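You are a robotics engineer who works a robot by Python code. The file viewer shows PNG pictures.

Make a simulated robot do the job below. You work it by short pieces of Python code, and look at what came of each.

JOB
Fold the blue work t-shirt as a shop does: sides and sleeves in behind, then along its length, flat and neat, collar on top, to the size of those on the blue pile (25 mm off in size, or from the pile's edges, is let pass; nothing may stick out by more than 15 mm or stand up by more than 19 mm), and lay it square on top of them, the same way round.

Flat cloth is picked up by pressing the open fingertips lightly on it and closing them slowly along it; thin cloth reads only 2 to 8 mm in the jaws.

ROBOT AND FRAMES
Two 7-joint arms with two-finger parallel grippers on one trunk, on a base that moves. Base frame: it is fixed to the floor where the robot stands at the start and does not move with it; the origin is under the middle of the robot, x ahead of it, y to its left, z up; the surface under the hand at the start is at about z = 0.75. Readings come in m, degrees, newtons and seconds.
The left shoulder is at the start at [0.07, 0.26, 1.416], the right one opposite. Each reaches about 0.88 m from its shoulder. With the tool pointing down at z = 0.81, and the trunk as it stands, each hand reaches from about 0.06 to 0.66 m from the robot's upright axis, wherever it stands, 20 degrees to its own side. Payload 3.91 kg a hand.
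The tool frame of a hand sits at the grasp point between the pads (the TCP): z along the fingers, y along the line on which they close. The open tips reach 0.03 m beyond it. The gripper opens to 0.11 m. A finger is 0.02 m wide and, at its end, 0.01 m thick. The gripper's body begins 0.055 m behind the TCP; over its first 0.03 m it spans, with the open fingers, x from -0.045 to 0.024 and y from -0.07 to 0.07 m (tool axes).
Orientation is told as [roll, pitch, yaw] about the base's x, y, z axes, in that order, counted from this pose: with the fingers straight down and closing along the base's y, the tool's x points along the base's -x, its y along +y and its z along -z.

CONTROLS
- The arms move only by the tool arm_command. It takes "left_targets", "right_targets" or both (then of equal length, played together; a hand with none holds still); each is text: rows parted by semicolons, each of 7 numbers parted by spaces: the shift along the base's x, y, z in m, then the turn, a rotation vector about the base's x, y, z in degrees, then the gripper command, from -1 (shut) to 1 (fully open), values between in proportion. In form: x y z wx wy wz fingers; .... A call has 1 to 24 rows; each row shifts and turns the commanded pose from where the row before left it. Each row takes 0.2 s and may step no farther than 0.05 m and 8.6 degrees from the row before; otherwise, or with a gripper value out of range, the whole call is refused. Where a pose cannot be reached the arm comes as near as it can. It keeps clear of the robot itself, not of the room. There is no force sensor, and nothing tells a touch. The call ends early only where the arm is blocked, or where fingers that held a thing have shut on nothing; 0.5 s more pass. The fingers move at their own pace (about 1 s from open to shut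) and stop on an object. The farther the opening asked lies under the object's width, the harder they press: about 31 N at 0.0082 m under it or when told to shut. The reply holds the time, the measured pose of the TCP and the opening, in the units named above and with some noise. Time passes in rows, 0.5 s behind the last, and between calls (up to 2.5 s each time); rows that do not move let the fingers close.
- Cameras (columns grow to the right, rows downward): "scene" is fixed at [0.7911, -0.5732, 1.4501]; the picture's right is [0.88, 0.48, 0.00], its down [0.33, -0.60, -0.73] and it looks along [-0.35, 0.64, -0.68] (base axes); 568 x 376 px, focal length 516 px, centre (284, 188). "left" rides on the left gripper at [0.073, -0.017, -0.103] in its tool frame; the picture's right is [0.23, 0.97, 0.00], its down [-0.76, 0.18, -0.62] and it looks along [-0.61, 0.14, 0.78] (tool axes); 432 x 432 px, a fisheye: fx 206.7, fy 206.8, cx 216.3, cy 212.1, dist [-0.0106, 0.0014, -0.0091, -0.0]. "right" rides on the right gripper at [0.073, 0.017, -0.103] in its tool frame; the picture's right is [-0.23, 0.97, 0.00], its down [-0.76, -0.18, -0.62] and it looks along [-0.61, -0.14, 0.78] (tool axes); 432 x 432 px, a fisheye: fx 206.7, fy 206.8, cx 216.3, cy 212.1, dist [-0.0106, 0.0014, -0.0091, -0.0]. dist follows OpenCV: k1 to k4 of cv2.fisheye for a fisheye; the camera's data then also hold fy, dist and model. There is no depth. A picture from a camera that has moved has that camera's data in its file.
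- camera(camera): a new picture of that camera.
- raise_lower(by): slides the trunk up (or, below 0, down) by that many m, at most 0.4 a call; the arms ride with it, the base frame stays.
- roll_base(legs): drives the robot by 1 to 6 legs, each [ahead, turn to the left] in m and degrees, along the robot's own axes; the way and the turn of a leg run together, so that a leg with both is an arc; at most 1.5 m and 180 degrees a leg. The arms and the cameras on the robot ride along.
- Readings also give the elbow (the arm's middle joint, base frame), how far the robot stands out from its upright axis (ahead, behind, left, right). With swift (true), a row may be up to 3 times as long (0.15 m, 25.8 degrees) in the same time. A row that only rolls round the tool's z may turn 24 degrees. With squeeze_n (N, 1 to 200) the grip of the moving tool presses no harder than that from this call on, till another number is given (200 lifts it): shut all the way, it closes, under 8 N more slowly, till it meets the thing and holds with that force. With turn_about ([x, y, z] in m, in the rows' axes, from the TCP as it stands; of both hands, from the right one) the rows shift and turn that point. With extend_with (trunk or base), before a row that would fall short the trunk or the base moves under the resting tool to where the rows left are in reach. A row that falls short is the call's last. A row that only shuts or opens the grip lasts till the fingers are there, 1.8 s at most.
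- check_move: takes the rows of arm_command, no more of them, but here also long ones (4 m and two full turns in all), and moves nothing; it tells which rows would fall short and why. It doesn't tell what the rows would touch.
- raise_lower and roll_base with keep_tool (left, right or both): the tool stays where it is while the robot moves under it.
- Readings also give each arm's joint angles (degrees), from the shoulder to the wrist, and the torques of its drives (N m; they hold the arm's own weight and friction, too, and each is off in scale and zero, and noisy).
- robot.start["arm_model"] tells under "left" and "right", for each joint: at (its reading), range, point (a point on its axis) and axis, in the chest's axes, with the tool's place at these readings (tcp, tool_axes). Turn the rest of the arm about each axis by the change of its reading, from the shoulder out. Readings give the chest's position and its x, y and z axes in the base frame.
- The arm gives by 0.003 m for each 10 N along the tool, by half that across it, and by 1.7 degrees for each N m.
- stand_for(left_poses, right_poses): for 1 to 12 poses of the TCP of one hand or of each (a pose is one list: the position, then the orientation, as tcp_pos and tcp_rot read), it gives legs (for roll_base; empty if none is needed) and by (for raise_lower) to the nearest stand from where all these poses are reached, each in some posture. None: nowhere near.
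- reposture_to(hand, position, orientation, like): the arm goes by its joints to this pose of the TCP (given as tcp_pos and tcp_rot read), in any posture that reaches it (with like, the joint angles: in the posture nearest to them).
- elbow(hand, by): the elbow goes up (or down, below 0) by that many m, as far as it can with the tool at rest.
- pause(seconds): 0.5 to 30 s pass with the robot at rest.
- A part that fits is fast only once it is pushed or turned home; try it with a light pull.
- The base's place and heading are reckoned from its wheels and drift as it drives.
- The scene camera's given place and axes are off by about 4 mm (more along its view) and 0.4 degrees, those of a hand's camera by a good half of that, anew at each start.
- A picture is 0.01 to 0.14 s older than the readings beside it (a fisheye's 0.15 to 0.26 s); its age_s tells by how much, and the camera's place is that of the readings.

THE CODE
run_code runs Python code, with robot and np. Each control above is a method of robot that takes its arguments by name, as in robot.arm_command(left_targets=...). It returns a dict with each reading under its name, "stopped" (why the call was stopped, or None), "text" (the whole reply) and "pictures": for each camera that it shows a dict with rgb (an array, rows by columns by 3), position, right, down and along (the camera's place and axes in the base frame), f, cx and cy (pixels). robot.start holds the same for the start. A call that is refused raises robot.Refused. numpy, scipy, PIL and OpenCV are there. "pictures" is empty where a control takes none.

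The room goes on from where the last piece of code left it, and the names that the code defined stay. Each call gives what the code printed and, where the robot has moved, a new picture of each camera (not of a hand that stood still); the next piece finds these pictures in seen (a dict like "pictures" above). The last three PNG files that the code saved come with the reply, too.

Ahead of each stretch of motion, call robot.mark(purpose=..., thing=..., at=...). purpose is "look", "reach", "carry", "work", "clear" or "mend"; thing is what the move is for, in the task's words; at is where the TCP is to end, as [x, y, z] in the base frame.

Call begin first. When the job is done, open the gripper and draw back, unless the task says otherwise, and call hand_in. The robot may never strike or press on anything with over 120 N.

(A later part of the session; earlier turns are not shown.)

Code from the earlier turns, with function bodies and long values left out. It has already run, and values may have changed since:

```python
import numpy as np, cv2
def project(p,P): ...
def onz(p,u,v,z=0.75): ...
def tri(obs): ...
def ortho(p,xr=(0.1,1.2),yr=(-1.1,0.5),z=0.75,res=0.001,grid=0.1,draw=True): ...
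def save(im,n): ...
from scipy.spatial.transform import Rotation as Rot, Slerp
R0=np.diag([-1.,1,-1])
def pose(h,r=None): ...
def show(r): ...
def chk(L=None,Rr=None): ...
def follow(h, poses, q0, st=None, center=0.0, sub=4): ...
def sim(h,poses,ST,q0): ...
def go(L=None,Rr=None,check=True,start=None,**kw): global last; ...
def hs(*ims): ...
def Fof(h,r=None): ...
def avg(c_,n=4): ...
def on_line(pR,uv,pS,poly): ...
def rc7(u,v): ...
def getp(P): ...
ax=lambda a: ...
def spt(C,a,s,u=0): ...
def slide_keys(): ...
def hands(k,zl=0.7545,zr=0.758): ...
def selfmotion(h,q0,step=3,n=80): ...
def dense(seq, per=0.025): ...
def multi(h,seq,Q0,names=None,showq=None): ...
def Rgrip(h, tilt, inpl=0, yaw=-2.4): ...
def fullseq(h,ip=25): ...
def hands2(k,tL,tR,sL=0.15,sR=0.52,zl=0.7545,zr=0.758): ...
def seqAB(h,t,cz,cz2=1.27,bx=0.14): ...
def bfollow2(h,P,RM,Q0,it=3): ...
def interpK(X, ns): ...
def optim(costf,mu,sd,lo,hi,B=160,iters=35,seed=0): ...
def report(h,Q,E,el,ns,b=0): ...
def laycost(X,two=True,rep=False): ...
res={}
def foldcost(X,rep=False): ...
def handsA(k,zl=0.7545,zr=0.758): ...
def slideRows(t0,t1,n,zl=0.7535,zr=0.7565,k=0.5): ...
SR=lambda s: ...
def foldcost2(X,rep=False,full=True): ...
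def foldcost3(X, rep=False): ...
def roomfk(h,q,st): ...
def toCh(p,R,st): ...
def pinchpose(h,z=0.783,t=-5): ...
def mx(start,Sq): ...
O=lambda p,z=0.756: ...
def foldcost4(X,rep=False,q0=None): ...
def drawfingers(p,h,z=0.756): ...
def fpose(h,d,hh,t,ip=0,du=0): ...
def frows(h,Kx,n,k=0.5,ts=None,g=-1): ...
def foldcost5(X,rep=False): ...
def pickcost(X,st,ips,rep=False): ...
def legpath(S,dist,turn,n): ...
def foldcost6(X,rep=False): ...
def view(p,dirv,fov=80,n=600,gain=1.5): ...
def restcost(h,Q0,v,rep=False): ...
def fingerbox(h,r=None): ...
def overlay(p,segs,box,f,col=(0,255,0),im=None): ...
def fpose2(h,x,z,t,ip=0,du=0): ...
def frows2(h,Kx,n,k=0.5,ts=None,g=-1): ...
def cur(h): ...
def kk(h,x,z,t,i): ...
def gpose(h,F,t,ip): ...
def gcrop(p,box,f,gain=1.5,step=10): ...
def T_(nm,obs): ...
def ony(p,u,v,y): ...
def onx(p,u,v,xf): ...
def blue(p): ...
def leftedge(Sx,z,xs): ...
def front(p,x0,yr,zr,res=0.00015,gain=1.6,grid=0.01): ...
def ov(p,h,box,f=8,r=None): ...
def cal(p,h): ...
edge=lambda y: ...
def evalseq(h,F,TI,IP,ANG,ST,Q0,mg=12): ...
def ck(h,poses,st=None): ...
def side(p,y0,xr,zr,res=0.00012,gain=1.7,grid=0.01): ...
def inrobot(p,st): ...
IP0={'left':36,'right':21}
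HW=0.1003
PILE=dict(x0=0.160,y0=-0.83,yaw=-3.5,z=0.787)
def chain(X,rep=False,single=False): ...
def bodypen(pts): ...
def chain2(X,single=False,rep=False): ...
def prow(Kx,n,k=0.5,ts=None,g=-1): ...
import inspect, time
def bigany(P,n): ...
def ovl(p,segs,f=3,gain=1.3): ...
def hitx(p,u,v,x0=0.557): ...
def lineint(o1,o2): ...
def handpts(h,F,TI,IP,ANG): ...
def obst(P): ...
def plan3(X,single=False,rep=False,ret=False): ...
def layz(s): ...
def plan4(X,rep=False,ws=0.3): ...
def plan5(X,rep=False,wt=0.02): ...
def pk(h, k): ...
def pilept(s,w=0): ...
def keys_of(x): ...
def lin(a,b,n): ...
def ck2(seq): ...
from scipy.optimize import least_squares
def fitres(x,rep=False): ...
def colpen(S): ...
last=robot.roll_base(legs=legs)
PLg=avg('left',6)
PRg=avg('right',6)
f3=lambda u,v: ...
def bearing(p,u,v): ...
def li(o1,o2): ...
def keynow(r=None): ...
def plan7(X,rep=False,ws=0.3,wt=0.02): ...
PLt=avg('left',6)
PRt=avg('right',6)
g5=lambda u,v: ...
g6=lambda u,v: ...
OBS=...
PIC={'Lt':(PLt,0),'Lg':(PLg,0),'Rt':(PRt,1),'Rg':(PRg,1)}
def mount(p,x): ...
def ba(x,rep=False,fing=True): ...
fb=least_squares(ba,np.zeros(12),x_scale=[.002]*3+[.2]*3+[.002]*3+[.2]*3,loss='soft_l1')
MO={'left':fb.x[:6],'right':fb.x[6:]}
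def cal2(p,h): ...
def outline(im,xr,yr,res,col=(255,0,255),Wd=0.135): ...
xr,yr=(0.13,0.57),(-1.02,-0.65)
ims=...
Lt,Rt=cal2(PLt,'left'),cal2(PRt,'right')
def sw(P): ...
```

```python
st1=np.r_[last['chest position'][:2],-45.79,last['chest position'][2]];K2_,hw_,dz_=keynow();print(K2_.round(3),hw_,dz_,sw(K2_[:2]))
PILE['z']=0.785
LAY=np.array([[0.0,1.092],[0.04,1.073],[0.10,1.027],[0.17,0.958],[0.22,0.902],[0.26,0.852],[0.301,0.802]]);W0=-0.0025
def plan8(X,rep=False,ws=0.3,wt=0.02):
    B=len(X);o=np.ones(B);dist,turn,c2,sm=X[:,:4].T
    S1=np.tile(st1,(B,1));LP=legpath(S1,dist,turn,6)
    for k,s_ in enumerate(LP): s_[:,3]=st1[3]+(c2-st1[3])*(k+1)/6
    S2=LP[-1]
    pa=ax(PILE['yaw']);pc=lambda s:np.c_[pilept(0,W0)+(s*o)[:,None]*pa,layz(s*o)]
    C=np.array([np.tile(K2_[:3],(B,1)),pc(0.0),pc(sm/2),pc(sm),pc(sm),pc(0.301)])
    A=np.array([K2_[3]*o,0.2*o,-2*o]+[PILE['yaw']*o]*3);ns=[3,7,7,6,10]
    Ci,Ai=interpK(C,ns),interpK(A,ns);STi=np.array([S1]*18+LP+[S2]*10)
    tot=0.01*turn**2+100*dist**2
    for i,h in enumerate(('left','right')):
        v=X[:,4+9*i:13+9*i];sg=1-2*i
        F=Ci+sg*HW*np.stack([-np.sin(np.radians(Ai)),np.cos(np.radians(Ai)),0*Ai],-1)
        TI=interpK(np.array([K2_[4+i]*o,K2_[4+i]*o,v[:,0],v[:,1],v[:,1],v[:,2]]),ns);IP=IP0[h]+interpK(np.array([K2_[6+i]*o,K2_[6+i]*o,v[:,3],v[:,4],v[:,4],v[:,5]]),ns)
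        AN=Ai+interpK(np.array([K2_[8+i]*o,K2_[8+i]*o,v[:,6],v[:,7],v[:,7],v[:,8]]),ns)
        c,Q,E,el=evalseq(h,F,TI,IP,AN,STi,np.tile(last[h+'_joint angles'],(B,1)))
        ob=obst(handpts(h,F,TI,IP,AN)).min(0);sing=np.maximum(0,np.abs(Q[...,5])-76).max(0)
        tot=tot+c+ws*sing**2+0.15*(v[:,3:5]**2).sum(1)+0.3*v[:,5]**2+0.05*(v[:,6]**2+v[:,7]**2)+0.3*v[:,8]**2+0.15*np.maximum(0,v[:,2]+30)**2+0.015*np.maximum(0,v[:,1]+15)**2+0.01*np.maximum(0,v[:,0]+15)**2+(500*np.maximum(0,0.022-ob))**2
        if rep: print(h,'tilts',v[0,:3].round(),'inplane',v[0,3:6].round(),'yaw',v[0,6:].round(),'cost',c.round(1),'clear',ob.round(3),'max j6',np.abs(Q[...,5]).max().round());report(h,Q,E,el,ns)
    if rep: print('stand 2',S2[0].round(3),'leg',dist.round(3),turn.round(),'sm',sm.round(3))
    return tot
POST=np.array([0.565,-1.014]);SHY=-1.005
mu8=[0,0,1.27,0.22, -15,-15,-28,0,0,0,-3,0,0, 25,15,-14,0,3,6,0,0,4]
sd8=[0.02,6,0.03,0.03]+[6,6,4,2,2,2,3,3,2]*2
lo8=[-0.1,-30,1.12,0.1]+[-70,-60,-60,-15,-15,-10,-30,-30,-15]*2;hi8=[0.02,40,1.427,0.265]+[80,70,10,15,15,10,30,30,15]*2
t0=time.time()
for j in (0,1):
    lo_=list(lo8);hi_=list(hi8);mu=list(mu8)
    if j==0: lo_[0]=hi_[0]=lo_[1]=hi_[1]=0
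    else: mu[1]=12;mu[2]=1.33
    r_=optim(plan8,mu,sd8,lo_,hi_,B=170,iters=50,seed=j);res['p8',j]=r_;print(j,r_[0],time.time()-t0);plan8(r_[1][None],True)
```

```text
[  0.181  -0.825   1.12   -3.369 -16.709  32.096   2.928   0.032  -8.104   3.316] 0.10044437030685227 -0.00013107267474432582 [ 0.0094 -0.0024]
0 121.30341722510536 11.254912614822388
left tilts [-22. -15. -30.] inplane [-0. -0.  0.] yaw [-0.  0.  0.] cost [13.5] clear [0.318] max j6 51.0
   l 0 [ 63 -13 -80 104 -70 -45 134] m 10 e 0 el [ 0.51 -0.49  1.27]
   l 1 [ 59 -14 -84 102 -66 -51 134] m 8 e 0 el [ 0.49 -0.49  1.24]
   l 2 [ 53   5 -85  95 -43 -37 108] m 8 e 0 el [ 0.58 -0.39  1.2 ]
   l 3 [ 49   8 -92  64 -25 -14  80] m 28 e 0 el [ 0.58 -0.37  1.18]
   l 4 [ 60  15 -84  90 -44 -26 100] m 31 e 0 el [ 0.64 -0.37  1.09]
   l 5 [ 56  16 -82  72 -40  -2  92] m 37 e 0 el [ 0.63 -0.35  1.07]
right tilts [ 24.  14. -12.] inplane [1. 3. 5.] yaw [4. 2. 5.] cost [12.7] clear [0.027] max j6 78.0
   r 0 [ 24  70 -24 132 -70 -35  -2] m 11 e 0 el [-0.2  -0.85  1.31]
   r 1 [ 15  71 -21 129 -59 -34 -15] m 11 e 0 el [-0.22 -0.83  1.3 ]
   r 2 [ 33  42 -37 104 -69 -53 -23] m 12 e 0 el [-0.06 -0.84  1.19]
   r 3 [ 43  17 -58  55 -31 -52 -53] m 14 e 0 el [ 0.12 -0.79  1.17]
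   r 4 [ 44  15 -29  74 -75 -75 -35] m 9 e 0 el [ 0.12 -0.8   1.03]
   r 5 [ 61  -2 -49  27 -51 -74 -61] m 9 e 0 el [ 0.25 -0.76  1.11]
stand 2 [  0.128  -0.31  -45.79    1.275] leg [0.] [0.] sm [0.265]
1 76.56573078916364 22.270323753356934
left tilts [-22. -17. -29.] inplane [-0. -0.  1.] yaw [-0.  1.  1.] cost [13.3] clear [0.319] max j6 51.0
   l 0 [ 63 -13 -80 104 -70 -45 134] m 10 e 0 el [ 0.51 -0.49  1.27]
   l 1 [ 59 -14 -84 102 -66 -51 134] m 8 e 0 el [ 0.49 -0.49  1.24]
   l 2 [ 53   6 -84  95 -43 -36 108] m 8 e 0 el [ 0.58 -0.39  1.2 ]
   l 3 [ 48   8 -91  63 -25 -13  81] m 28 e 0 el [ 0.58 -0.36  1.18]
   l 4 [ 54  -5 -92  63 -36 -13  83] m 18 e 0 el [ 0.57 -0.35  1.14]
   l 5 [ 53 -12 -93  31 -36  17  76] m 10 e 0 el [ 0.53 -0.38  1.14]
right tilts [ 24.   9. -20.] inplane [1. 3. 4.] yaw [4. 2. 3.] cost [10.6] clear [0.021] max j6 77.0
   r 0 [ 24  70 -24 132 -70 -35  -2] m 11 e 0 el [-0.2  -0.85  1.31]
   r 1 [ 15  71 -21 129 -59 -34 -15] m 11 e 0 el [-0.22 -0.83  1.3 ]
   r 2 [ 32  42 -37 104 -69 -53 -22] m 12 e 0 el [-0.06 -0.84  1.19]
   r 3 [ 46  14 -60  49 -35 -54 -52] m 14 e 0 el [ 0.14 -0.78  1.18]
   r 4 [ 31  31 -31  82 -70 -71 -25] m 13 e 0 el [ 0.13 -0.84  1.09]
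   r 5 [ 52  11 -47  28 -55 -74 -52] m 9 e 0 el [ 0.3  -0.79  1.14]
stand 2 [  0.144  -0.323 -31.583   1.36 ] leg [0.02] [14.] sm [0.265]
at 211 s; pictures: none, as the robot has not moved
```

```python
kk=lambda s,z,ang,*r: np.r_[pilept(s,W0),z,ang,r]
KL=[K2_,kk(0.0005,1.094,0.2,-19,31.5,2,0,-8,1),kk(0.04,1.072,-0.5,-20,29,1,0.5,-6,3),kk(0.10,1.027,-1.5,-21,26,0,1,-2,4),kk(0.17,0.958,-2.7,-20,21,0,2,0,3),kk(0.25,0.866,-3.4,-17,15,0,2.5,0,2)]
L_,R_=prow(KL,24,0.45,ts=[0,0.075,0.14,0.215,0.31,0.43])
print(mx(pose('left'),L_),mx(pose('right'),R_))
oL=sim('left',[s[:2] for s in L_][1::2],st1,last['left_joint angles']);oR=sim('right',[s[:2] for s in R_][1::2],st1,last['right_joint angles'])
print(chk([s[:2] for s in L_],[s[:2] for s in R_])['text'][:400])
print([ (np.r_[sw((a[0]+b[0])/2+0.015*(a[1].apply([0,0,-1])+b[1].apply([0,0,-1]))),((a[0]+b[0])/2+0.015*(a[1].apply([0,0,-1])+b[1].apply([0,0,-1])))[2]]).round(3).tolist() for a,b in zip(L_,R_)])
```

```text
(np.float64(0.023), np.float64(1.0)) (np.float64(0.023), np.float64(1.4))
l [ 0.19 -0.71  1.13] -45 [ 61 -13 -81 104 -69 -47 135] err 0 margin 10 el [ 0.5  -0.49  1.26] rel [ 0.39  0.14 -0.17]
l [ 0.18 -0.71  1.12] -45 [ 60 -14 -82 103 -67 -48 135] err 0 margin 9 el [ 0.5  -0.49  1.25] rel [ 0.38  0.14 -0.18]
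l [ 0.19 -0.71  1.11] -45 [ 58 -13 -83 102 -64 -48 132] err 0 margin 10 el [ 0.5  -0.48  1.24] rel [ 0.38  0.15 -0.19]
l [ 0.21 -0.71  1.1 ] -45 [ 58  -8 -82 102 -61 -46 128] err 0 margin 15 el [ 0.52 -0.46  1.23] rel [ 0.38  0.18 -0.19]
l [ 0.25 -0.71  1.08] -45 [ 56  -3 -82 101 -57 -43 122] err 0 margin 20 el [ 0.54 -0.44  1.22] rel [ 0.38  0.21 -0.21]
l [ 0.28 -0.71  1.05] -45 [ 54   1 -83  99 -51 -41 115] err 0 margin 24 el [ 0.56 -0.42  1.21] rel [ 0.38  0.24 -0.22]
l [ 0.32 -0.71  1.02] -45 [ 53   5 -84  95 -45 -37 107] err 0 margin 28 el [ 0.58 -0.39  1.2 ] rel [ 0.37  0.26 -0.23]
l [ 0.35 -0.72  0.99] -45 [ 51   8 -85  90 -39 -33 100] err 0 margin 31 el [ 0.59 -0.38  1.19] rel [ 0.37  0.28 -0.23]
l [ 0.38 -0.72  0.96] -45 [ 50   9 -86  85 -35 -28  94] err 0 margin 32 el [ 0.59 -0.37  1.19] rel [ 0.36  0.29 -0.24]
l [ 0.4  -0.72  0.93] -45 [ 50  10 -87  79 -32 -24  89] err 0 margin 33 el [ 0.59 -0.36  1.18] rel [ 0.36  0.29 -0.24]
l [ 0.42 -0.72  0.91] -45 [ 49  10 -88  74 -30 -20  85] err 0 margin 33 el [ 0.59 -0.36  1.18] rel [ 0.36  0.29 -0.25]
l [ 0.44 -0.72  0.89] -45 [ 49   9 -89  69 -28 -17  82] err 0 margin 32 el [ 0.58 -0.36  1.18] rel [ 0.35  0.29 -0.25]
r [ 0.16 -0.91  1.14] -45 [ 21  71 -23 132 -67 -35  -5] err 0 margin 12 el [-0.21 -0.84  1.31] rel [ 0.15 -0.61 -0.12]
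r [ 0.16 -0.91  1.13] -45 [ 19  70 -22 130 -64 -35  -8] err 0 margin 14 el [-0.21 -0.84  1.3 ] rel [ 0.14 -0.61 -0.12]
r [ 0.16 -0.91  1.11] -45 [ 18  69 -23 129 -64 -37 -10] err 0 margin 15 el [-0.21 -0.84  1.29] rel [ 0.14 -0.61 -0.13]
r [ 0.19 -0.92  1.1 ] -45 [ 25  62 -27 125 -71 -40 -10] err 0 margin 13 el [-0.17 -0.85  1.27] rel [ 0.18 -0.59 -0.16]
r [ 0.22 -0.92  1.08] -45 [ 29  55 -31 120 -74 -44 -11] err 0 margin 10 el [-0.13 -0.85  1.24] rel [ 0.2  -0.56 -0.19]
r [ 0.26 -0.92  1.05] -45 [ 31  48 -34 113 -73 -49 -16] err 0 margin 11 el [-0.09 -0.84  1.21] rel [ 0.23 -0.53 -0.21]
r [ 0.29 -0.92  1.02] -45 [ 33  42 -37 105 -70 -55 -21] err 0 margin 14 el [-0.05 -0.84  1.19] rel [ 0.25 -0.5  -0.23]
r [ 0.32 -0.92  0.99] -45 [ 34  36 -41  96 -63 -58 -28] err 0 margin 21 el [-0.02 -0.83  1.18] rel [ 0.27 -0.47 -0.25]
r [ 0.35 -0.92  0.96] -45 [ 36  32 -45  88 -54 -60 -36] err 0 margin 30 el [ 0.01 -0.82  1.17] rel [ 0.28 -0.44 -0.26]
r [ 0.37 -0.93  0.93] -45 [ 38  28 -50  79 -46 -59 -42] err 0 margin 38 el [ 0.04 -0.81  1.17] rel [ 0.3  -0.42 -0.26]
r [ 0.39 -0.93  0.91] -45 [ 40  24 -54  71 -40 -57 -46] err 0 margin 44 el [ 0.07 -0.81  1.17] rel [ 0.31 -0.39 -0.26]
r [ 0.41 -0.93  0.89] -45 [ 42  21 -57  63 -36 -55 -49] err 0 margin 44 el [ 0.09 -0.8   1.17] rel [ 0.32 -0.37 -0.26]
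every row is in reach
[[0.006, -0.002, 1.116], [0.003, -0.002, 1.112], [0.002, -0.002, 1.107], [0.001, -0.002, 1.101], [0.0, -0.002, 1.095], [0.004, -0.002, 1.089], [0.016, -0.002, 1.083], [0.032, -0.002, 1.076], [0.047, -0.002, 1.067], [0.064, -0.002, 1.055], [0.082, -0.002, 1.042], [0.1, -0.002, 1.027], [0.117, -0.002, 1.012], [0.133, -0.002, 0.996], [0.149, -0.002, 0.98], [0.164, -0.002, 0.965], [0.178, -0.002, 0.95], [0.191, -0.002, 0.935], [0.204, -0.002, 0.921], [0.215, -0.002, 0.908], [0.226, -0.002, 0.896], [0.235, -0.002, 0.884], [0.243, -0.002, 0.875], [0.25, -0.002, 0.866]]
at 211 s; pictures: scene
```

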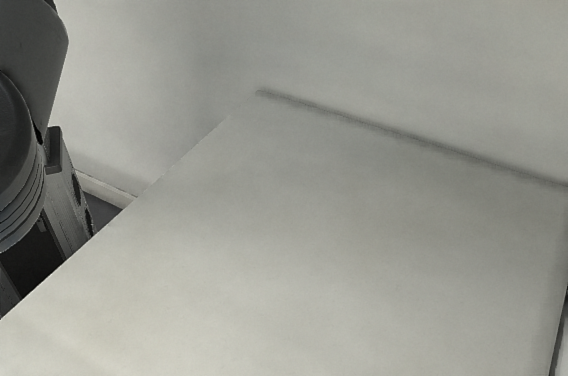

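```python
robot.mark(purpose='carry',thing='folded blue work t-shirt onto the blue pile',at=[0.47,-0.84,0.83])
go(L_,R_)
```

```text
stopped None
  clock 216.9
  left_tcp_pos [0.4349, -0.7214, 0.8895]
  left_tcp_rot [-21.0, -34.5, -80.7]
  left_opening 0.0076
  left_elbow [0.584, -0.359, 1.177]
  left_joint angles [48.4, 9.5, -88.9, 69.5, -27.2, -17.2, 82.2]
  right_tcp_pos [0.4084, -0.9271, 0.8933]
  right_tcp_rot [-16.3, 22.9, 82.1]
  right_opening 0.0053
  right_elbow [0.092, -0.8051, 1.174]
  right_joint angles [43.3, 21.2, -59.9, 63.5, -37.1, -53.9, -44.8]
  chest position [0.1283, -0.31, 1.4274]
  robot x, y, heading [0.1289, -0.3049, -45.8]
  stands out [0.67, 0.28, 0.36, 0.46]
   left off by mm [-0.6  0.6  0.3] deg 0.7
   right off by mm [-0.2  0.2  0.7] deg 0.3
at 217 s; pictures: scene, right, left
```

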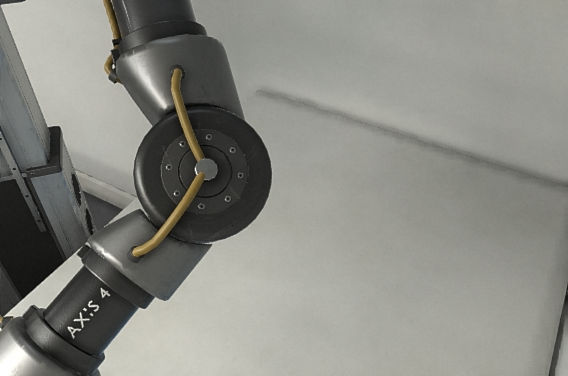

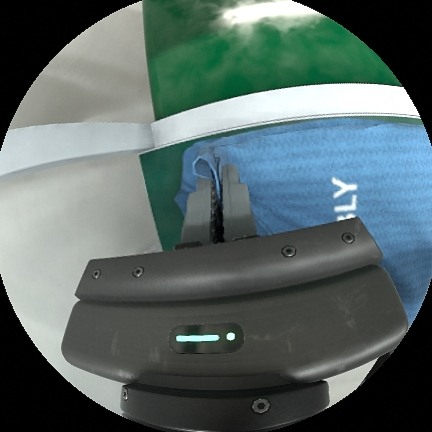

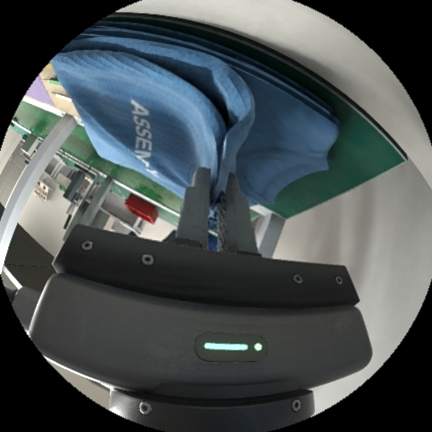

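```python
PLm=avg('left',6);PRm=avg('right',6)
save(gcrop(PLm,(20,0,360,230),4,1.5),'a.png');save(gcrop(PRm,(150,90,432,340),4,1.2),'b.png')
Lm,Rm_=cal2(PLm,'left'),cal2(PRm,'right');print(Lm['position'],Rm_['position'])
xr,yr=(0.13,0.57),(-1.02,-0.65)
save(hs(*[outline(ortho(p,xr,yr,0.795,0.0005,0.05),xr,yr,0.0005) for p in (Lm,Rm_)]),'c.png')
```

```text
[ 0.43752393 -0.60108525  0.93096371] [ 0.36103933 -0.95141203  1.00809994]
at 220 s; pictures: a.png, b.png, c.png
```

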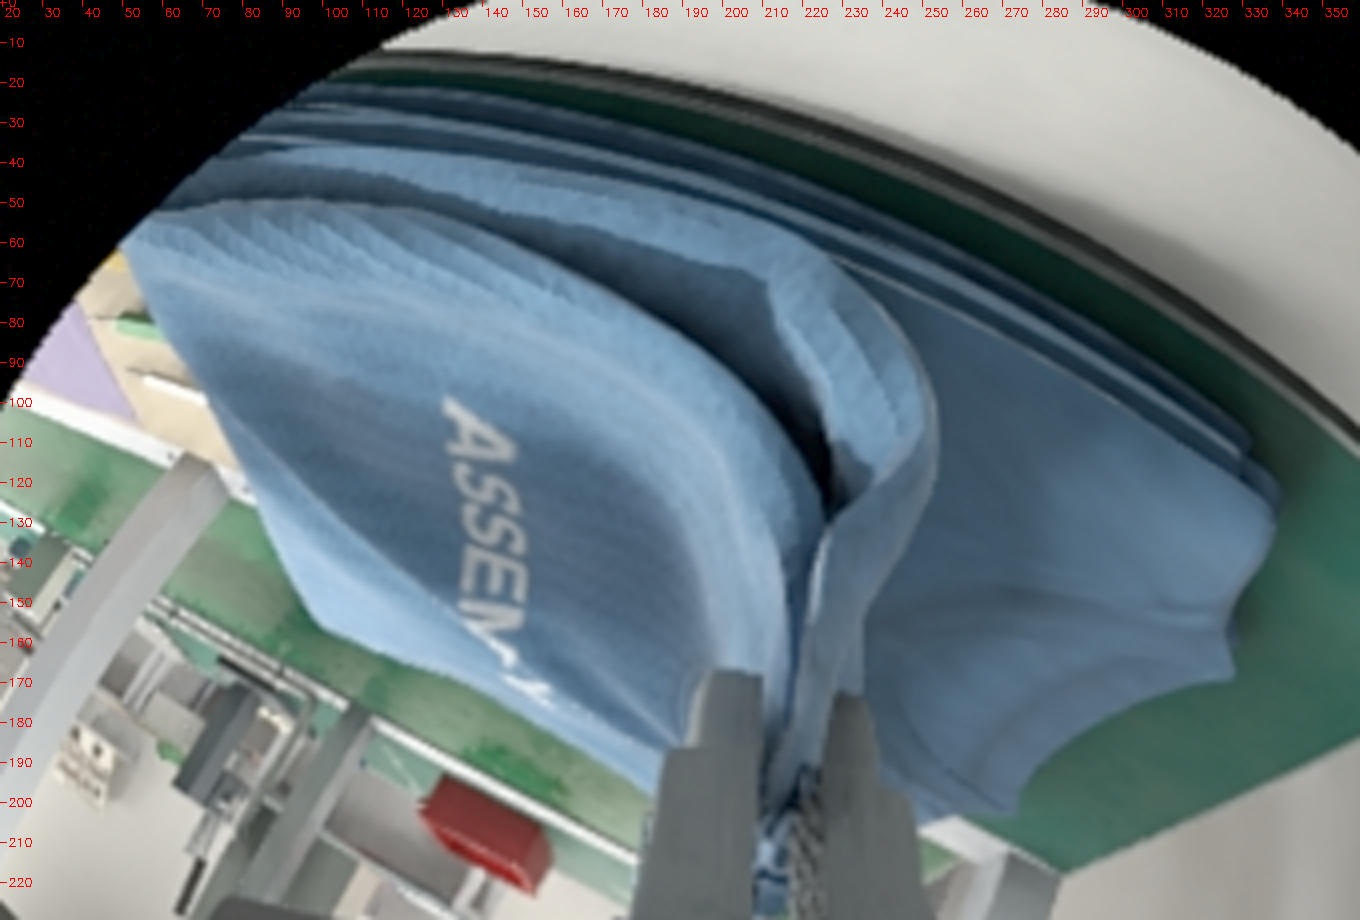

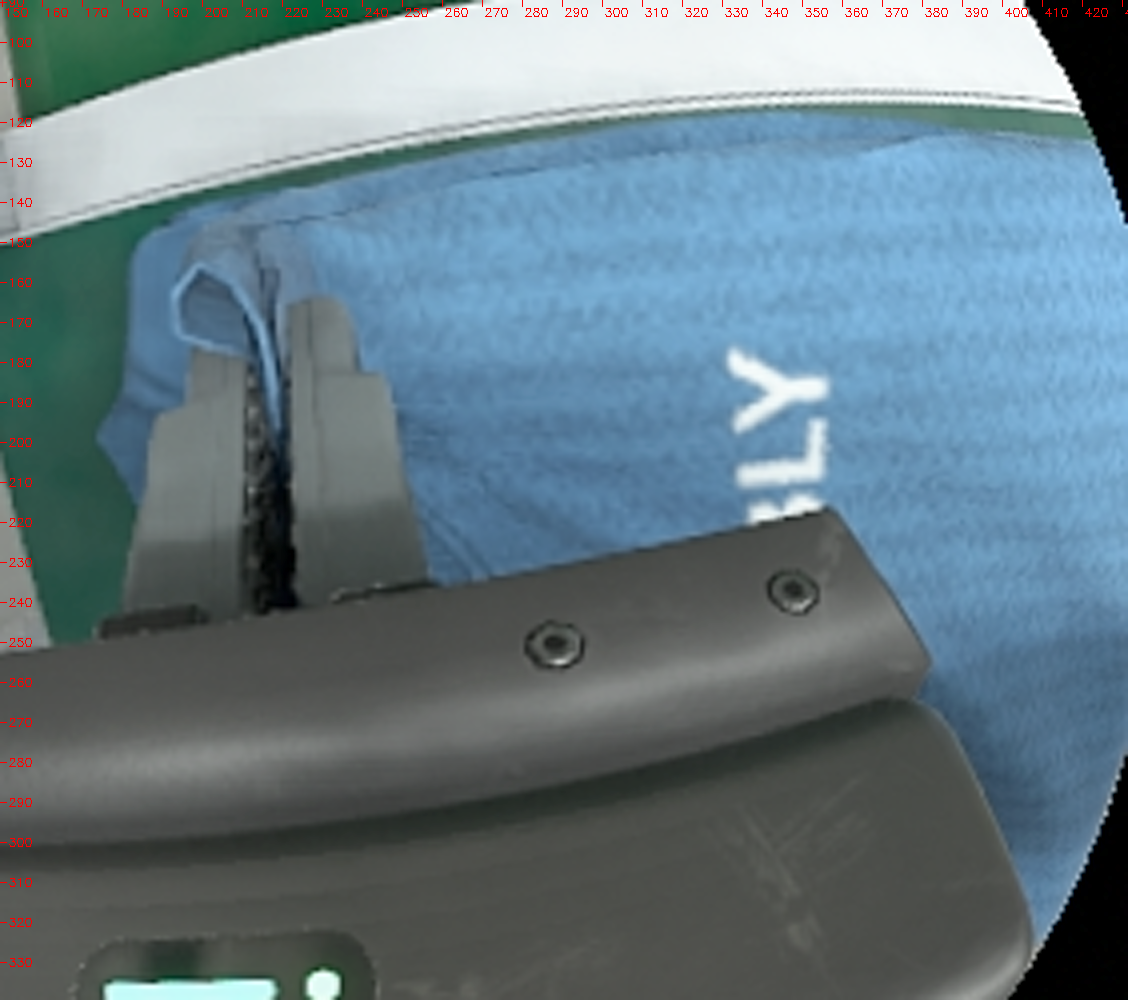

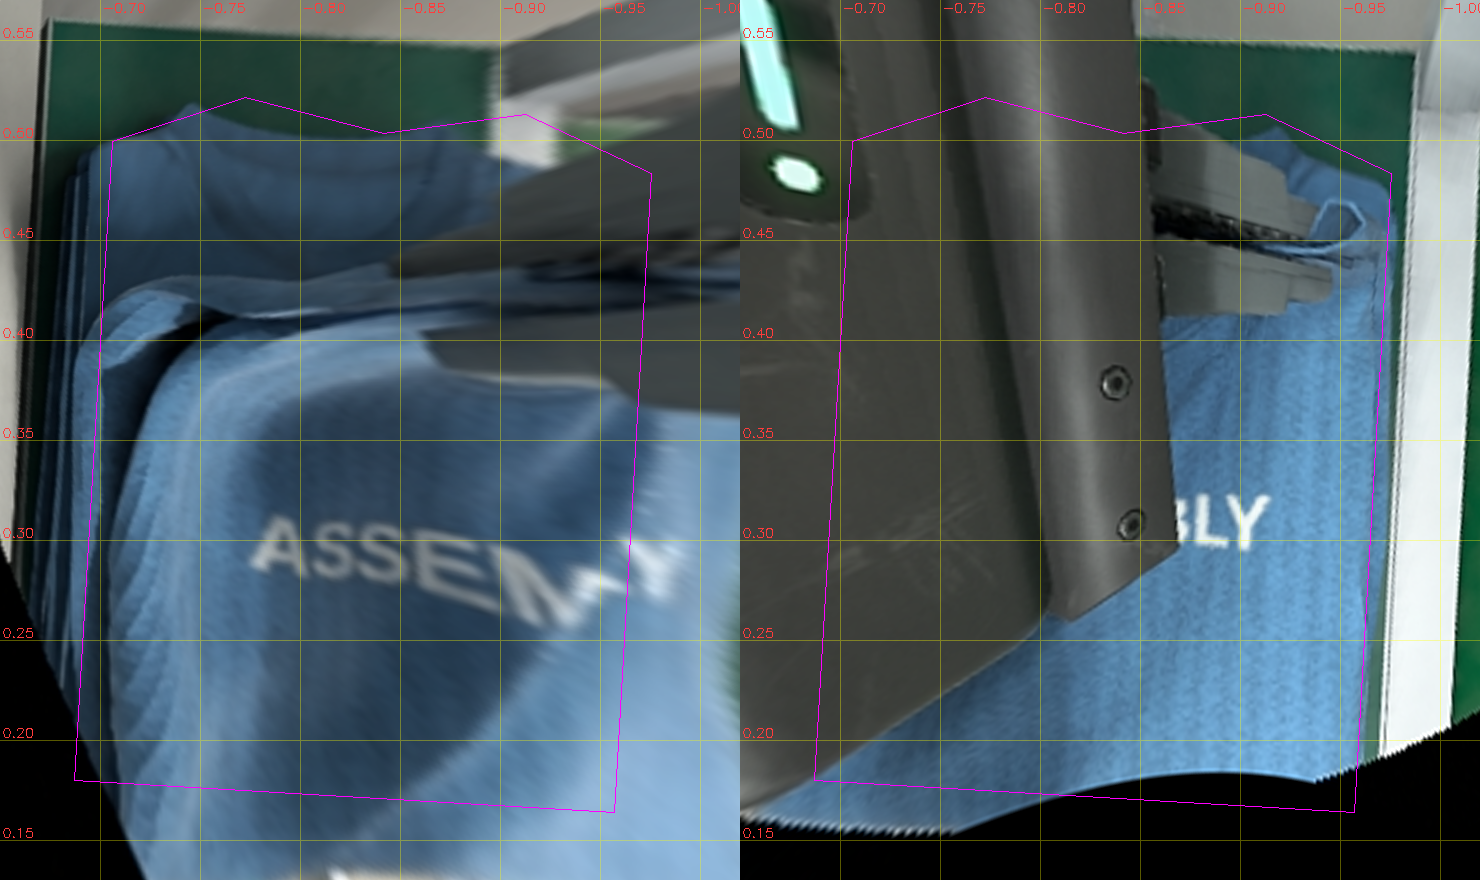

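```python
def prof(p,w,sr=(-0.04,0.37),zr=(0.745,0.90),res=0.0003,gain=1.6,grid=0.02):
    ss=np.arange(sr[0],sr[1],res);zs=np.arange(zr[1],zr[0],-res);S_,Z=np.meshgrid(ss,zs)
    XY=pilept(0,w)+S_[...,None]*ax(PILE['yaw']);u,v=project(p,np.concatenate([XY,Z[...,None]],-1))
    im=cv2.remap(p['rgb'],u.astype(np.float32),v.astype(np.float32),cv2.INTER_CUBIC);im=(255*(im/255.)**(1/gain)).astype(np.uint8);ov_=im.copy()
    for s in np.arange(np.ceil(sr[0]/grid)*grid,sr[1],grid): c=int((s-sr[0])/res);cv2.line(ov_,(c,0),(c,im.shape[0]),(255,255,0),1)
    for z in np.arange(np.ceil(zr[0]/grid)*grid,zr[1],grid): r_=int((zr[1]-z)/res);cv2.line(ov_,(0,r_),(im.shape[1],r_),(255,255,0),1)
    im=cv2.addWeighted(im,0.8,ov_,0.2,0)
    for s in np.arange(np.ceil(sr[0]/grid)*grid,sr[1],grid): cv2.putText(im,f'{s*1e3:.0f}',(int((s-sr[0])/res)+2,12),0,0.4,(255,0,0),1)
    for z in np.arange(np.ceil(zr[0]/grid)*grid,zr[1],grid): cv2.putText(im,f'{z*1e3:.0f}',(2,int((zr[1]-z)/res)-2),0,0.4,(255,0,0),1)
    return im
save(prof(Lm,0.135),'a.png')
g4=lambda u,v:(20+(u+0.5)/4-0.5,(v+0.5)/4-0.5)
for z in (0.80,0.81,0.82): print(z,[sw(onz(Lm,*g4(*q),z)) for q in ((122,245),(160,322),(210,400),(260,510),(312,618))])
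g4r=lambda u,v:(150+(u+0.5)/4-0.5,90+(v+0.5)/4-0.5)
X,r_=tri([(Lm,*g4(548,700)),(Rm_,*g4r(790,520))]);print('print B',sw(X),X[2],r_)
for z in (0.795,0.805,0.815): print(z,'Y',sw(onz(Rm_,*g4r(778,365),z)),'A',sw(onz(Lm,*g4(445,400),z)),sw(onz(Lm,*g4(485,440),z)))
```

```text
0.8 [array([-0.0418,  0.0976]), array([-0.0365,  0.0544]), array([-0.0243,  0.0092]), array([-0.0305, -0.0754]), array([-0.0431, -0.196 ])]
0.81 [array([-0.0194,  0.1082]), array([-0.0145,  0.0683]), array([-0.0032,  0.0266]), array([-0.0089, -0.0516]), array([-0.0206, -0.163 ])]
0.82 [array([0.003 , 0.1188]), array([0.0076, 0.0822]), array([0.0179, 0.0439]), array([ 0.0127, -0.0278]), array([ 0.0019, -0.13  ])]
print B [ 0.1569 -0.0531] 0.8315030957010182 [0.008117181566455479, 0.00811718156645544]
0.795 Y [ 0.1417 -0.0788] A [0.112  0.0519] [0.1261 0.0393]
0.805 Y [ 0.1443 -0.0807] A [0.1223 0.0654] [0.1353 0.0538]
0.815 Y [ 0.1468 -0.0825] A [0.1326 0.079 ] [0.1446 0.0683]
at 220 s; pictures: a.png
```

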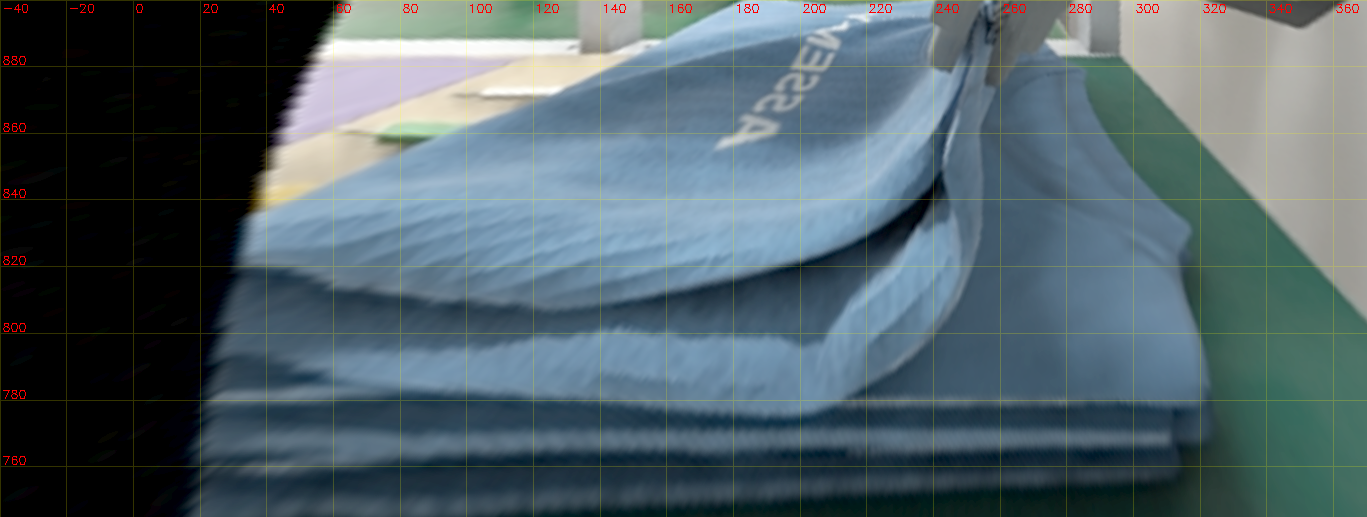

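```python
K3_,hw_,dz_=keynow();print(K3_.round(3),hw_,dz_,sw(K3_[:2]))
FIN=np.array([[0.277,0.854],[0.297,0.83],[0.309,0.803]])
def plan9(X,rep=False,ws=0.3):
    B=len(X);o=np.ones(B);dist,turn,c2=X[:,:3].T
    S1=np.tile(st1,(B,1));LP=legpath(S1,dist,turn,8)
    for k,s_ in enumerate(LP): s_[:,3]=st1[3]+(c2-st1[3])*(k+1)/8
    S2=LP[-1];pc=lambda s,z:np.tile(np.r_[pilept(s,W0),z],(B,1))
    C=np.array([np.tile(K3_[:3],(B,1))]*2+[pc(*f) for f in FIN]);ns=[8,4,4,4]
    Ci=interpK(C,ns);Ai=np.full(Ci.shape[:2],PILE['yaw']);STi=np.array([S1]+LP+[S2]*12)
    tot=0.01*turn**2+100*dist**2
    for i,h in enumerate(('left','right')):
        v=X[:,3+6*i:9+6*i];sg=1-2*i
        F=Ci+sg*HW*np.stack([-np.sin(np.radians(Ai)),np.cos(np.radians(Ai)),0*Ai],-1)
        w3=lambda a,m,b:interpK(np.array([a*o,a*o,m,(m+b)/2,b]),ns)
        TI=w3(K3_[4+i],v[:,0],v[:,1]);IP=IP0[h]+w3(K3_[6+i],v[:,2],v[:,3]);AN=Ai+w3(K3_[8+i],v[:,4],v[:,5])
        c,Q,E,el=evalseq(h,F,TI,IP,AN,STi,np.tile(last[h+'_joint angles'],(B,1)),mg=9)
        ob=obst(handpts(h,F,TI,IP,AN)).min(0);sing=np.maximum(0,np.abs(Q[...,5])-80).max(0)
        tot=tot+c+ws*sing**2+0.15*v[:,2]**2+0.3*v[:,3]**2+0.05*v[:,4]**2+0.3*v[:,5]**2+0.1*np.maximum(0,v[:,1]+32)**2+0.015*np.maximum(0,v[:,0]+22)**2+(500*np.maximum(0,0.02-ob))**2
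        if rep: print(h,'tilts',v[0,:2].round(),'inplane',v[0,2:4].round(),'yaw',v[0,4:].round(),'cost',c.round(1),'clear',ob.round(3),'max j6',np.abs(Q[...,5]).max().round());report(h,Q,E,el,ns)
    if rep: print('stand 2',S2[0].round(3),'leg',dist.round(3),turn.round())
    return tot
mu9=[0,0,1.27, -22,-30,0,0,0,0, 3,-12,3,5,3,4];sd9=[0.01,6,0.03]+[5,4,2,2,2,2]*2
lo9=[0,-30,1.1]+[-70,-60,-15,-10,-30,-15]*2;hi9=[0,40,1.427]+[70,10,15,10,30,15]*2
for j in (0,1):
    lo_=list(lo9);hi_=list(hi9);mu=list(mu9)
    if j==0: lo_[1]=hi_[1]=0
    else: mu[1]=12;mu[2]=1.33
    r_=optim(plan9,mu,sd9,lo_,hi_,B=170,iters=45,seed=j);res['p9',j]=r_;print(j,r_[0]);plan9(r_[1][None],True)
```

```text
[  0.421  -0.839   0.867  -3.325 -17.178  14.984   0.36    2.755   0.359   1.917] 0.10045079127180365 -0.00035688354526908217 [ 0.2496 -0.0023]
0 101.897565475032
left tilts [-22. -32.] inplane [0. 0.] yaw [0. 0.] cost [1.4] clear [0.317] max j6 26.0
   l 0 [ 48  10 -89  70 -27 -17  82] m 32 e 0 el [ 0.58 -0.36  1.18]
   l 1 [ 57  14 -83  89 -43 -26  98] m 32 e 0 el [ 0.63 -0.36  1.11]
   l 2 [ 56  16 -82  83 -41 -16  95] m 37 e 0 el [ 0.63 -0.35  1.11]
   l 3 [ 55  16 -81  74 -40  -6  90] m 38 e 0 el [ 0.63 -0.35  1.1 ]
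   l 4 [ 54  14 -81  63 -39   4  87] m 36 e 0 el [ 0.62 -0.36  1.09]
right tilts [-3. -5.] inplane [1. 5.] yaw [2. 4.] cost [10.7] clear [0.031] max j6 72.0
   r 0 [ 43  21 -60  64 -37 -54 -45] m 44 e 0 el [ 0.09 -0.81  1.17]
   r 1 [ 45  20 -39  77 -74 -68 -27] m 9 e 0 el [ 0.1  -0.82  1.07]
   r 2 [ 58   7 -44  44 -75 -72 -36] m 5 e 0 el [ 0.21 -0.8   1.13]
   r 3 [ 59   4 -51  36 -60 -67 -46] m 9 e 0 el [ 0.22 -0.78  1.13]
   r 4 [ 60  -1 -57  26 -48 -62 -56] m 22 e 0 el [ 0.25 -0.76  1.13]
stand 2 [  0.128  -0.31  -45.79    1.307] leg [0.] [0.]
1 67.95698215530285
left tilts [-23. -29.] inplane [0. 1.] yaw [0. 1.] cost [1.6] clear [0.32] max j6 17.0
   l 0 [ 48  10 -89  70 -27 -17  82] m 32 e 0 el [ 0.58 -0.36  1.18]
   l 1 [ 57  -4 -88  68 -40 -16  86] m 19 e 0 el [ 0.56 -0.34  1.13]
   l 2 [ 57  -4 -86  58 -41  -4  83] m 18 e 0 el [ 0.56 -0.35  1.14]
   l 3 [ 56  -6 -87  46 -40   5  79] m 16 e 0 el [ 0.55 -0.36  1.13]
   l 4 [ 56 -12 -90  30 -38  17  75] m 11 e 0 el [ 0.52 -0.38  1.13]
right tilts [  9. -14.] inplane [1. 3.] yaw [4. 3.] cost [7.9] clear [0.02] max j6 68.0
   r 0 [ 43  21 -60  64 -37 -54 -45] m 44 e 0 el [ 0.09 -0.81  1.17]
   r 1 [ 34  37 -34  89 -75 -65 -15] m 8 e 0 el [ 0.1  -0.85  1.09]
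   r 2 [ 40  31 -37  76 -76 -65 -21] m 7 e 0 el [ 0.15 -0.84  1.1 ]
   r 3 [ 48  22 -43  55 -74 -68 -28] m 7 e 0 el [ 0.22 -0.82  1.12]
   r 4 [ 56  12 -51  28 -59 -67 -46] m 10 e 0 el [ 0.29 -0.78  1.14]
stand 2 [  0.128  -0.31  -32.225   1.339] leg [0.] [14.]
at 220 s; pictures: none, as the robot has not moved
```

```python
def fin(tR,tL=-30,dR=4,yR=3,sE=0.309):
    return [kk(0.277,0.854,-3.4,-22,(15+tR)/2+1,0,2.5,0,2),kk(0.297,0.83,-3.4,(tL-22)/2,(15+3*tR)/4,0,(2.5+dR)/2,0,yR),kk(sE,0.803,-3.4,tL,tR,0,dR,0,yR)]
for c2 in (1.32,1.28,1.24,1.20,1.16):
    s2=st1.copy();s2[3]=c2
    for tR in (-8,-12,-16,-20):
        F_=fin(tR);seq=[(K3_,s_) for s_ in lin(st1,s2,9)]+[(k,s2) for k in lin(K3_,F_[0],4)+lin(F_[0],F_[1],4)+lin(F_[1],F_[2],4)]
        t=ck2(seq);o=follow('right',[pk('right',k) for k,s_ in seq],last['right_joint angles'],np.array([s_ for k,s_ in seq]))
        print(c2,tR,t[:110],'| after trunk',o[8][0].round().astype(int),'end',o[-1][0].round().astype(int),round(o[-1][1]*1e3))
```

```text
1.32 -8 every row is in reach | after trunk [ 45  21 -41  76 -69 -67 -29] end [ 61  -7 -54  11 -35 -60 -70] 0
1.32 -12 every row is in reach | after trunk [ 45  21 -41  76 -69 -67 -29] end [ 59  -9 -43  10 -12 -68 -96] 0
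1.32 -16 right hand would fall short: row 21 (row 21: the arm is stretched; short by 0.008 m and 2.0 degrees; the last  | after trunk [ 45  21 -41  76 -69 -67 -29] end [  54   -9  -42   20    2  -77 -110] 13
1.32 -20 right hand would fall short: row 20, 21 (row 20: the arm is stretched; short by 0.008 m and 2.0 degrees; the l | after trunk [ 45  21 -41  76 -69 -67 -29] end [  55   -9  -43   19    0  -80 -110] 23
1.28 -8 every row is in reach | after trunk [ 53  22 -48  78 -83 -62 -11] end [ 67  -7 -66  12 -56 -53 -49] 0
1.28 -12 every row is in reach | after trunk [ 53  22 -48  78 -83 -62 -11] end [ 67 -10 -55   5 -42 -62 -68] 0
1.28 -16 every row is in reach | after trunk [ 53  22 -48  78 -83 -62 -11] end [ 64 -10 -45   9 -25 -73 -86] 0
1.28 -20 right hand would fall short: row 21 (row 21: the arm is stretched; short by 0.005 m and 1.0 degrees; the last  | after trunk [ 53  22 -48  78 -83 -62 -11] end [  61  -12  -41    9    0  -78 -112] 4
1.24 -8 every row is in reach | after trunk [ 69  27 -73  84 -82 -45   7] end [ 74 -10 -92   9 -70 -29 -30] 0
1.24 -12 every row is in reach | after trunk [ 69  27 -73  84 -82 -45   7] end [ 72 -10 -63   4 -58 -56 -53] 0
1.24 -16 every row is in reach | after trunk [ 69  27 -73  84 -82 -45   7] end [ 70 -10 -51   4 -46 -69 -68] 0
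1.24 -20 every row is in reach | after trunk [ 69  27 -73  84 -82 -45   7] end [ 68 -11 -44   7 -31 -78 -84] 0
1.2 -8 every row is in reach | after trunk [ 79  28 -83  88 -83 -37  15] end [  80   -6 -104   25  -78  -18  -13] 0
1.2 -12 every row is in reach | after trunk [ 79  28 -83  88 -83 -37  15] end [  81  -12 -118   18  -78   -6  -14] 7
1.2 -16 every row is in reach | after trunk [ 79  28 -83  88 -83 -37  15] end [  79  -18 -146   12  -76   21   -9] 17
1.2 -20 every row is in reach | after trunk [ 79  28 -83  88 -83 -37  15] end [  80  -18 -146   16  -78   21   -9] 29
1.16 -8 every row is in reach | after trunk [ 87  28 -90  91 -83 -30  20] end [  86   -4 -110   34  -81  -12   -6] 0
1.16 -12 every row is in reach | after trunk [ 87  28 -90  91 -83 -30  20] end [  84  -14 -122   14  -81    0  -16] 0
1.16 -16 every row is in reach | after trunk [ 87  28 -90  91 -83 -30  20] end [  87  -16 -146   26  -75   22   -2] 7
1.16 -20 every row is in reach | after trunk [ 87  28 -90  91 -83 -30  20] end [  81  -20 -146    7  -83   22  -17] 22
at 225 s; pictures: scene
```

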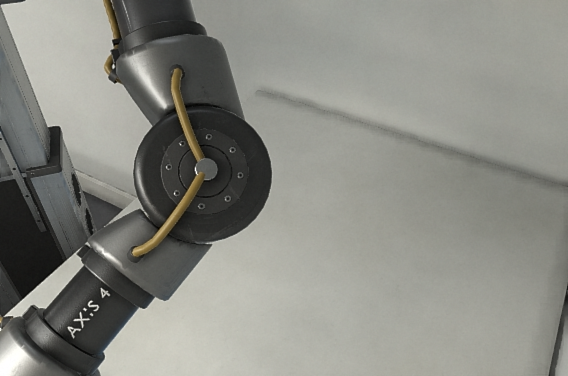

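```python
bef=last
last=robot.raise_lower(by=-0.125,keep_tool='both');show(last);print(last['text'][:200])
K4_,hw_,dz_=keynow();print(K4_.round(3),hw_,dz_,sw(K4_[:2]))
```

```text
stopped None
  clock 229.8
  left_tcp_pos [0.436, -0.7219, 0.8906]
  left_tcp_rot [-20.9, -34.3, -81.0]
  left_opening 0.0076
  left_elbow [0.63, -0.364, 1.109]
  left_joint angles [58.0, 14.0, -83.3, 89.4, -43.0, -25.4, 99.1]
  right_tcp_pos [0.4087, -0.9269, 0.8933]
  right_tcp_rot [-16.3, 22.9, 82.1]
  right_opening 0.0053
  right_elbow [0.103, -0.817, 1.069]
  right_joint angles [45.7, 20.0, -38.8, 76.9, -75.4, -68.2, -25.5]
  chest position [0.1281, -0.3097, 1.3043]
  robot x, y, heading [0.1289, -0.3049, -45.8]
  stands out [0.67, 0.28, 0.39, 0.45]
clock: 229.8
left_tcp_pos: [0.436, -0.7219, 0.8906]
left_tcp_rot: [-20.9, -34.3, -81.0]
left_opening: 0.0076
left_joint angles: [58.0, 14.0, -83.3, 89.4, -43.0, -25.4, 99.1]
left_joint torques: [14.28
[  0.422  -0.839   0.867  -3.548 -17.14   14.984   0.137   2.755   0.404   2.14 ] 0.10018372540538584 0.0006724171261611733 [ 0.2503 -0.0023]
at 230 s; pictures: scene
```

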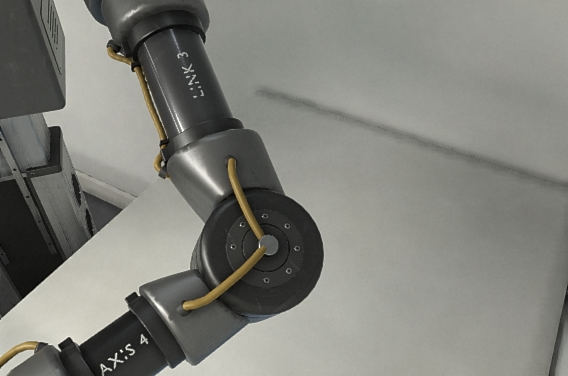

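```python
st2=np.r_[last['chest position'][:2],-45.79,last['chest position'][2]]
KF=[K4_,kk(0.277,0.856,-3.4,-24,4,0,2.5,0,2),kk(0.296,0.833,-3.4,-31,-2,0,3.5,0,3),kk(0.307,0.803,-3.4,-35,-6,0,4.5,0,3)]
L_,R_=prow(KF,12,0.6,ts=[0,0.03,0.06,0.092])
oL=sim('left',[s[:2] for s in L_][1::2],st2,last['left_joint angles']);oR=sim('right',[s[:2] for s in R_],st2,last['right_joint angles'])
print(chk([s[:2] for s in L_],[s[:2] for s in R_])['text'][:300])
def lowpts(h,p,R,w):
    loc=np.array([[sx*0.01,sy*(w/2+t),0.03] for sx in (1,-1) for sy in (1,-1) for t in (0,0.01)]+[[x,sy*0.07,-0.055] for x in (-0.045,0.024) for sy in (1,-1)])
    P=p+(R.as_matrix()@R0@loc.T).T;return P
for h,S_ in (('left',L_),('right',R_)):
    P=lowpts(h,*S_[-1][:2],0.007);print(h,'tips min z',P[:8,2].min().round(4),'body',[(np.r_[sw(q),q[2]]).round(3).tolist() for q in P[8:]])
```

```text
l [ 0.45 -0.72  0.89] -45 [ 58  15 -83  87 -42 -21  98] err 0 margin 38 el [ 0.63 -0.36  1.11] rel [ 0.39  0.33 -0.2 ]
l [ 0.46 -0.72  0.88] -45 [ 57  16 -82  83 -42 -15  96] err 0 margin 39 el [ 0.64 -0.35  1.11] rel [ 0.39  0.33 -0.2 ]
l [ 0.48 -0.72  0.87] -45 [ 56  16 -81  77 -41  -7  94] err 0 margin 39 el [ 0.64 -0.35  1.1 ] rel [ 0.38  0.34 -0.2 ]
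l [ 0.49 -0.73  0.85] -45 [ 55  15 -81  70 -40   0  91] err 0 margin 38 el [ 0.63 -0.35  1.1 ] rel [ 0.38  0.33 -0.21]
l [ 0.5  -0.73  0.83] -45 [ 54  14 -81  65 -39   5  89] err 0 margin 37 el [ 0.62 -0.35  1.09] rel [ 0.38  0.32 -0.21]
l [ 0.5  -0.73  0.82] -45 [ 54  13 -81  61 -39   8  88] err 0 margin 36 el [ 0.62 -0.36  1.09] rel [ 0.38  0.32 -0.22]
r [ 0.41 -0.93  0.89] -45 [ 47  18 -39  74 -77 -69 -26] err 0 margin 7 el [ 0.12 -0.82  1.07] rel [ 0.35 -0.36 -0.23]
r [ 0.42 -0.93  0.89] -45 [ 49  16 -40  69 -78 -70 -26] err 0 margin 6 el [ 0.13 -0.81  1.08] rel [ 0.36 -0.35 -0.22]
r [ 0.43 -0.93  0.89] -45 [ 51  14 -41  64 -78 -71 -28] err 0 margin 6 el [ 0.15 -0.81  1.09] rel [ 0.37 -0.33 -0.21]
r [ 0.44 -0.93  0.89] -45 [ 53  12 -43  58 -76 -71 -30] err 0 margin 8 el [ 0.17 -0.81  1.1 ] rel [ 0.38 -0.32 -0.21]
r [ 0.45 -0.93  0.88] -45 [ 55  10 -45  53 -73 -71 -33] err 0 margin 11 el [ 0.18 -0.8   1.11] rel [ 0.39 -0.3  -0.2 ]
r [ 0.45 -0.93  0.87] -45 [ 57   8 -47  48 -69 -70 -37] err 0 margin 15 el [ 0.2  -0.8   1.11] rel [ 0.4  -0.29 -0.19]
r [ 0.46 -0.93  0.86] -45 [ 58   6 -50  43 -65 -68 -41] err 0 margin 19 el [ 0.21 -0.79  1.12] rel [ 0.4  -0.28 -0.18]
r [ 0.47 -0.93  0.86] -45 [ 59   4 -52  38 -61 -67 -44] err 0 margin 23 el [ 0.22 -0.78  1.12] rel [ 0.4  -0.27 -0.18]
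r [ 0.47 -0.93  0.85] -45 [ 59   3 -54  34 -57 -66 -48] err 0 margin 26 el [ 0.23 -0.78  1.13] rel [ 0.41 -0.25 -0.18]
r [ 0.47 -0.93  0.84] -45 [ 60   1 -55  30 -53 -65 -51] err 0 margin 24 el [ 0.24 -0.77  1.13] rel [ 0.41 -0.24 -0.17]
r [ 0.47 -0.93  0.83] -45 [ 60   0 -56  26 -50 -64 -54] err 0 margin 23 el [ 0.25 -0.76  1.13] rel [ 0.41 -0.23 -0.17]
r [ 0.48 -0.93  0.83] -45 [ 60  -1 -56  24 -48 -63 -56] err 0 margin 22 el [ 0.25 -0.76  1.13] rel [ 0.41 -0.22 -0.17]
every row is in reach
left tips min z 0.7904 body [[0.419, 0.111, 0.841], [0.304, 0.111, 0.921], [0.396, 0.167, 0.808], [0.281, 0.167, 0.888]]
right tips min z 0.7973 body [[0.239, -0.029, 0.867], [0.378, -0.022, 0.853], [0.246, -0.091, 0.897], [0.385, -0.084, 0.882]]
at 232 s; pictures: scene
```

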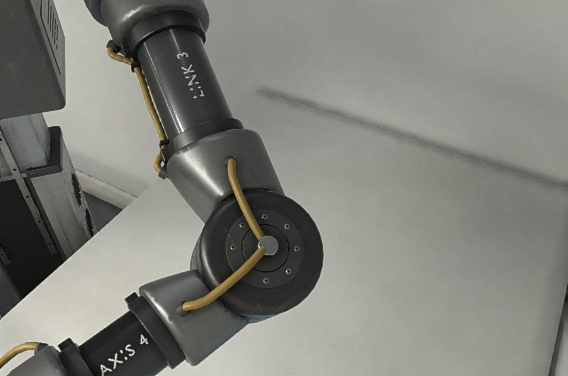

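```python
go(L_,R_)
PLf=avg('left',6);PRf=avg('right',6);Lf,Rf=cal2(PLf,'left'),cal2(PRf,'right');print(Lf['position'],Rf['position'])
save(gcrop(PLf,(20,0,360,260),4,1.5),'a.png');save(gcrop(PRf,(130,90,432,340),4,1.2),'b.png');save(prof(Lf,0.135),'c.png')
```

```text
stopped None
  clock 238.0
  left_tcp_pos [0.4976, -0.725, 0.8252]
  left_tcp_rot [-41.4, -29.0, -70.4]
  left_opening 0.0086
  left_elbow [0.618, -0.356, 1.086]
  left_joint angles [53.5, 13.5, -80.2, 61.5, -39.6, 7.8, 87.1]
  right_tcp_pos [0.475, -0.929, 0.8348]
  right_tcp_rot [6.9, 25.4, 92.3]
  right_opening 0.0056
  right_elbow [0.252, -0.758, 1.135]
  right_joint angles [60.8, -1.6, -56.1, 23.8, -48.6, -63.3, -55.5]
  chest position [0.1269, -0.3079, 1.3045]
  robot x, y, heading [0.1289, -0.3049, -45.8]
  stands out [0.73, 0.28, 0.4, 0.33]
   left off by mm [-1.6  0.8  2.3] deg 0.5
   right off by mm [-0.3  0.9  4.9] deg 0.4
[ 0.51431632 -0.60541178  0.86553091] [ 0.47305578 -0.95071823  0.95941036]
at 239 s; pictures: scene, right, left, a.png, b.png, c.png
```

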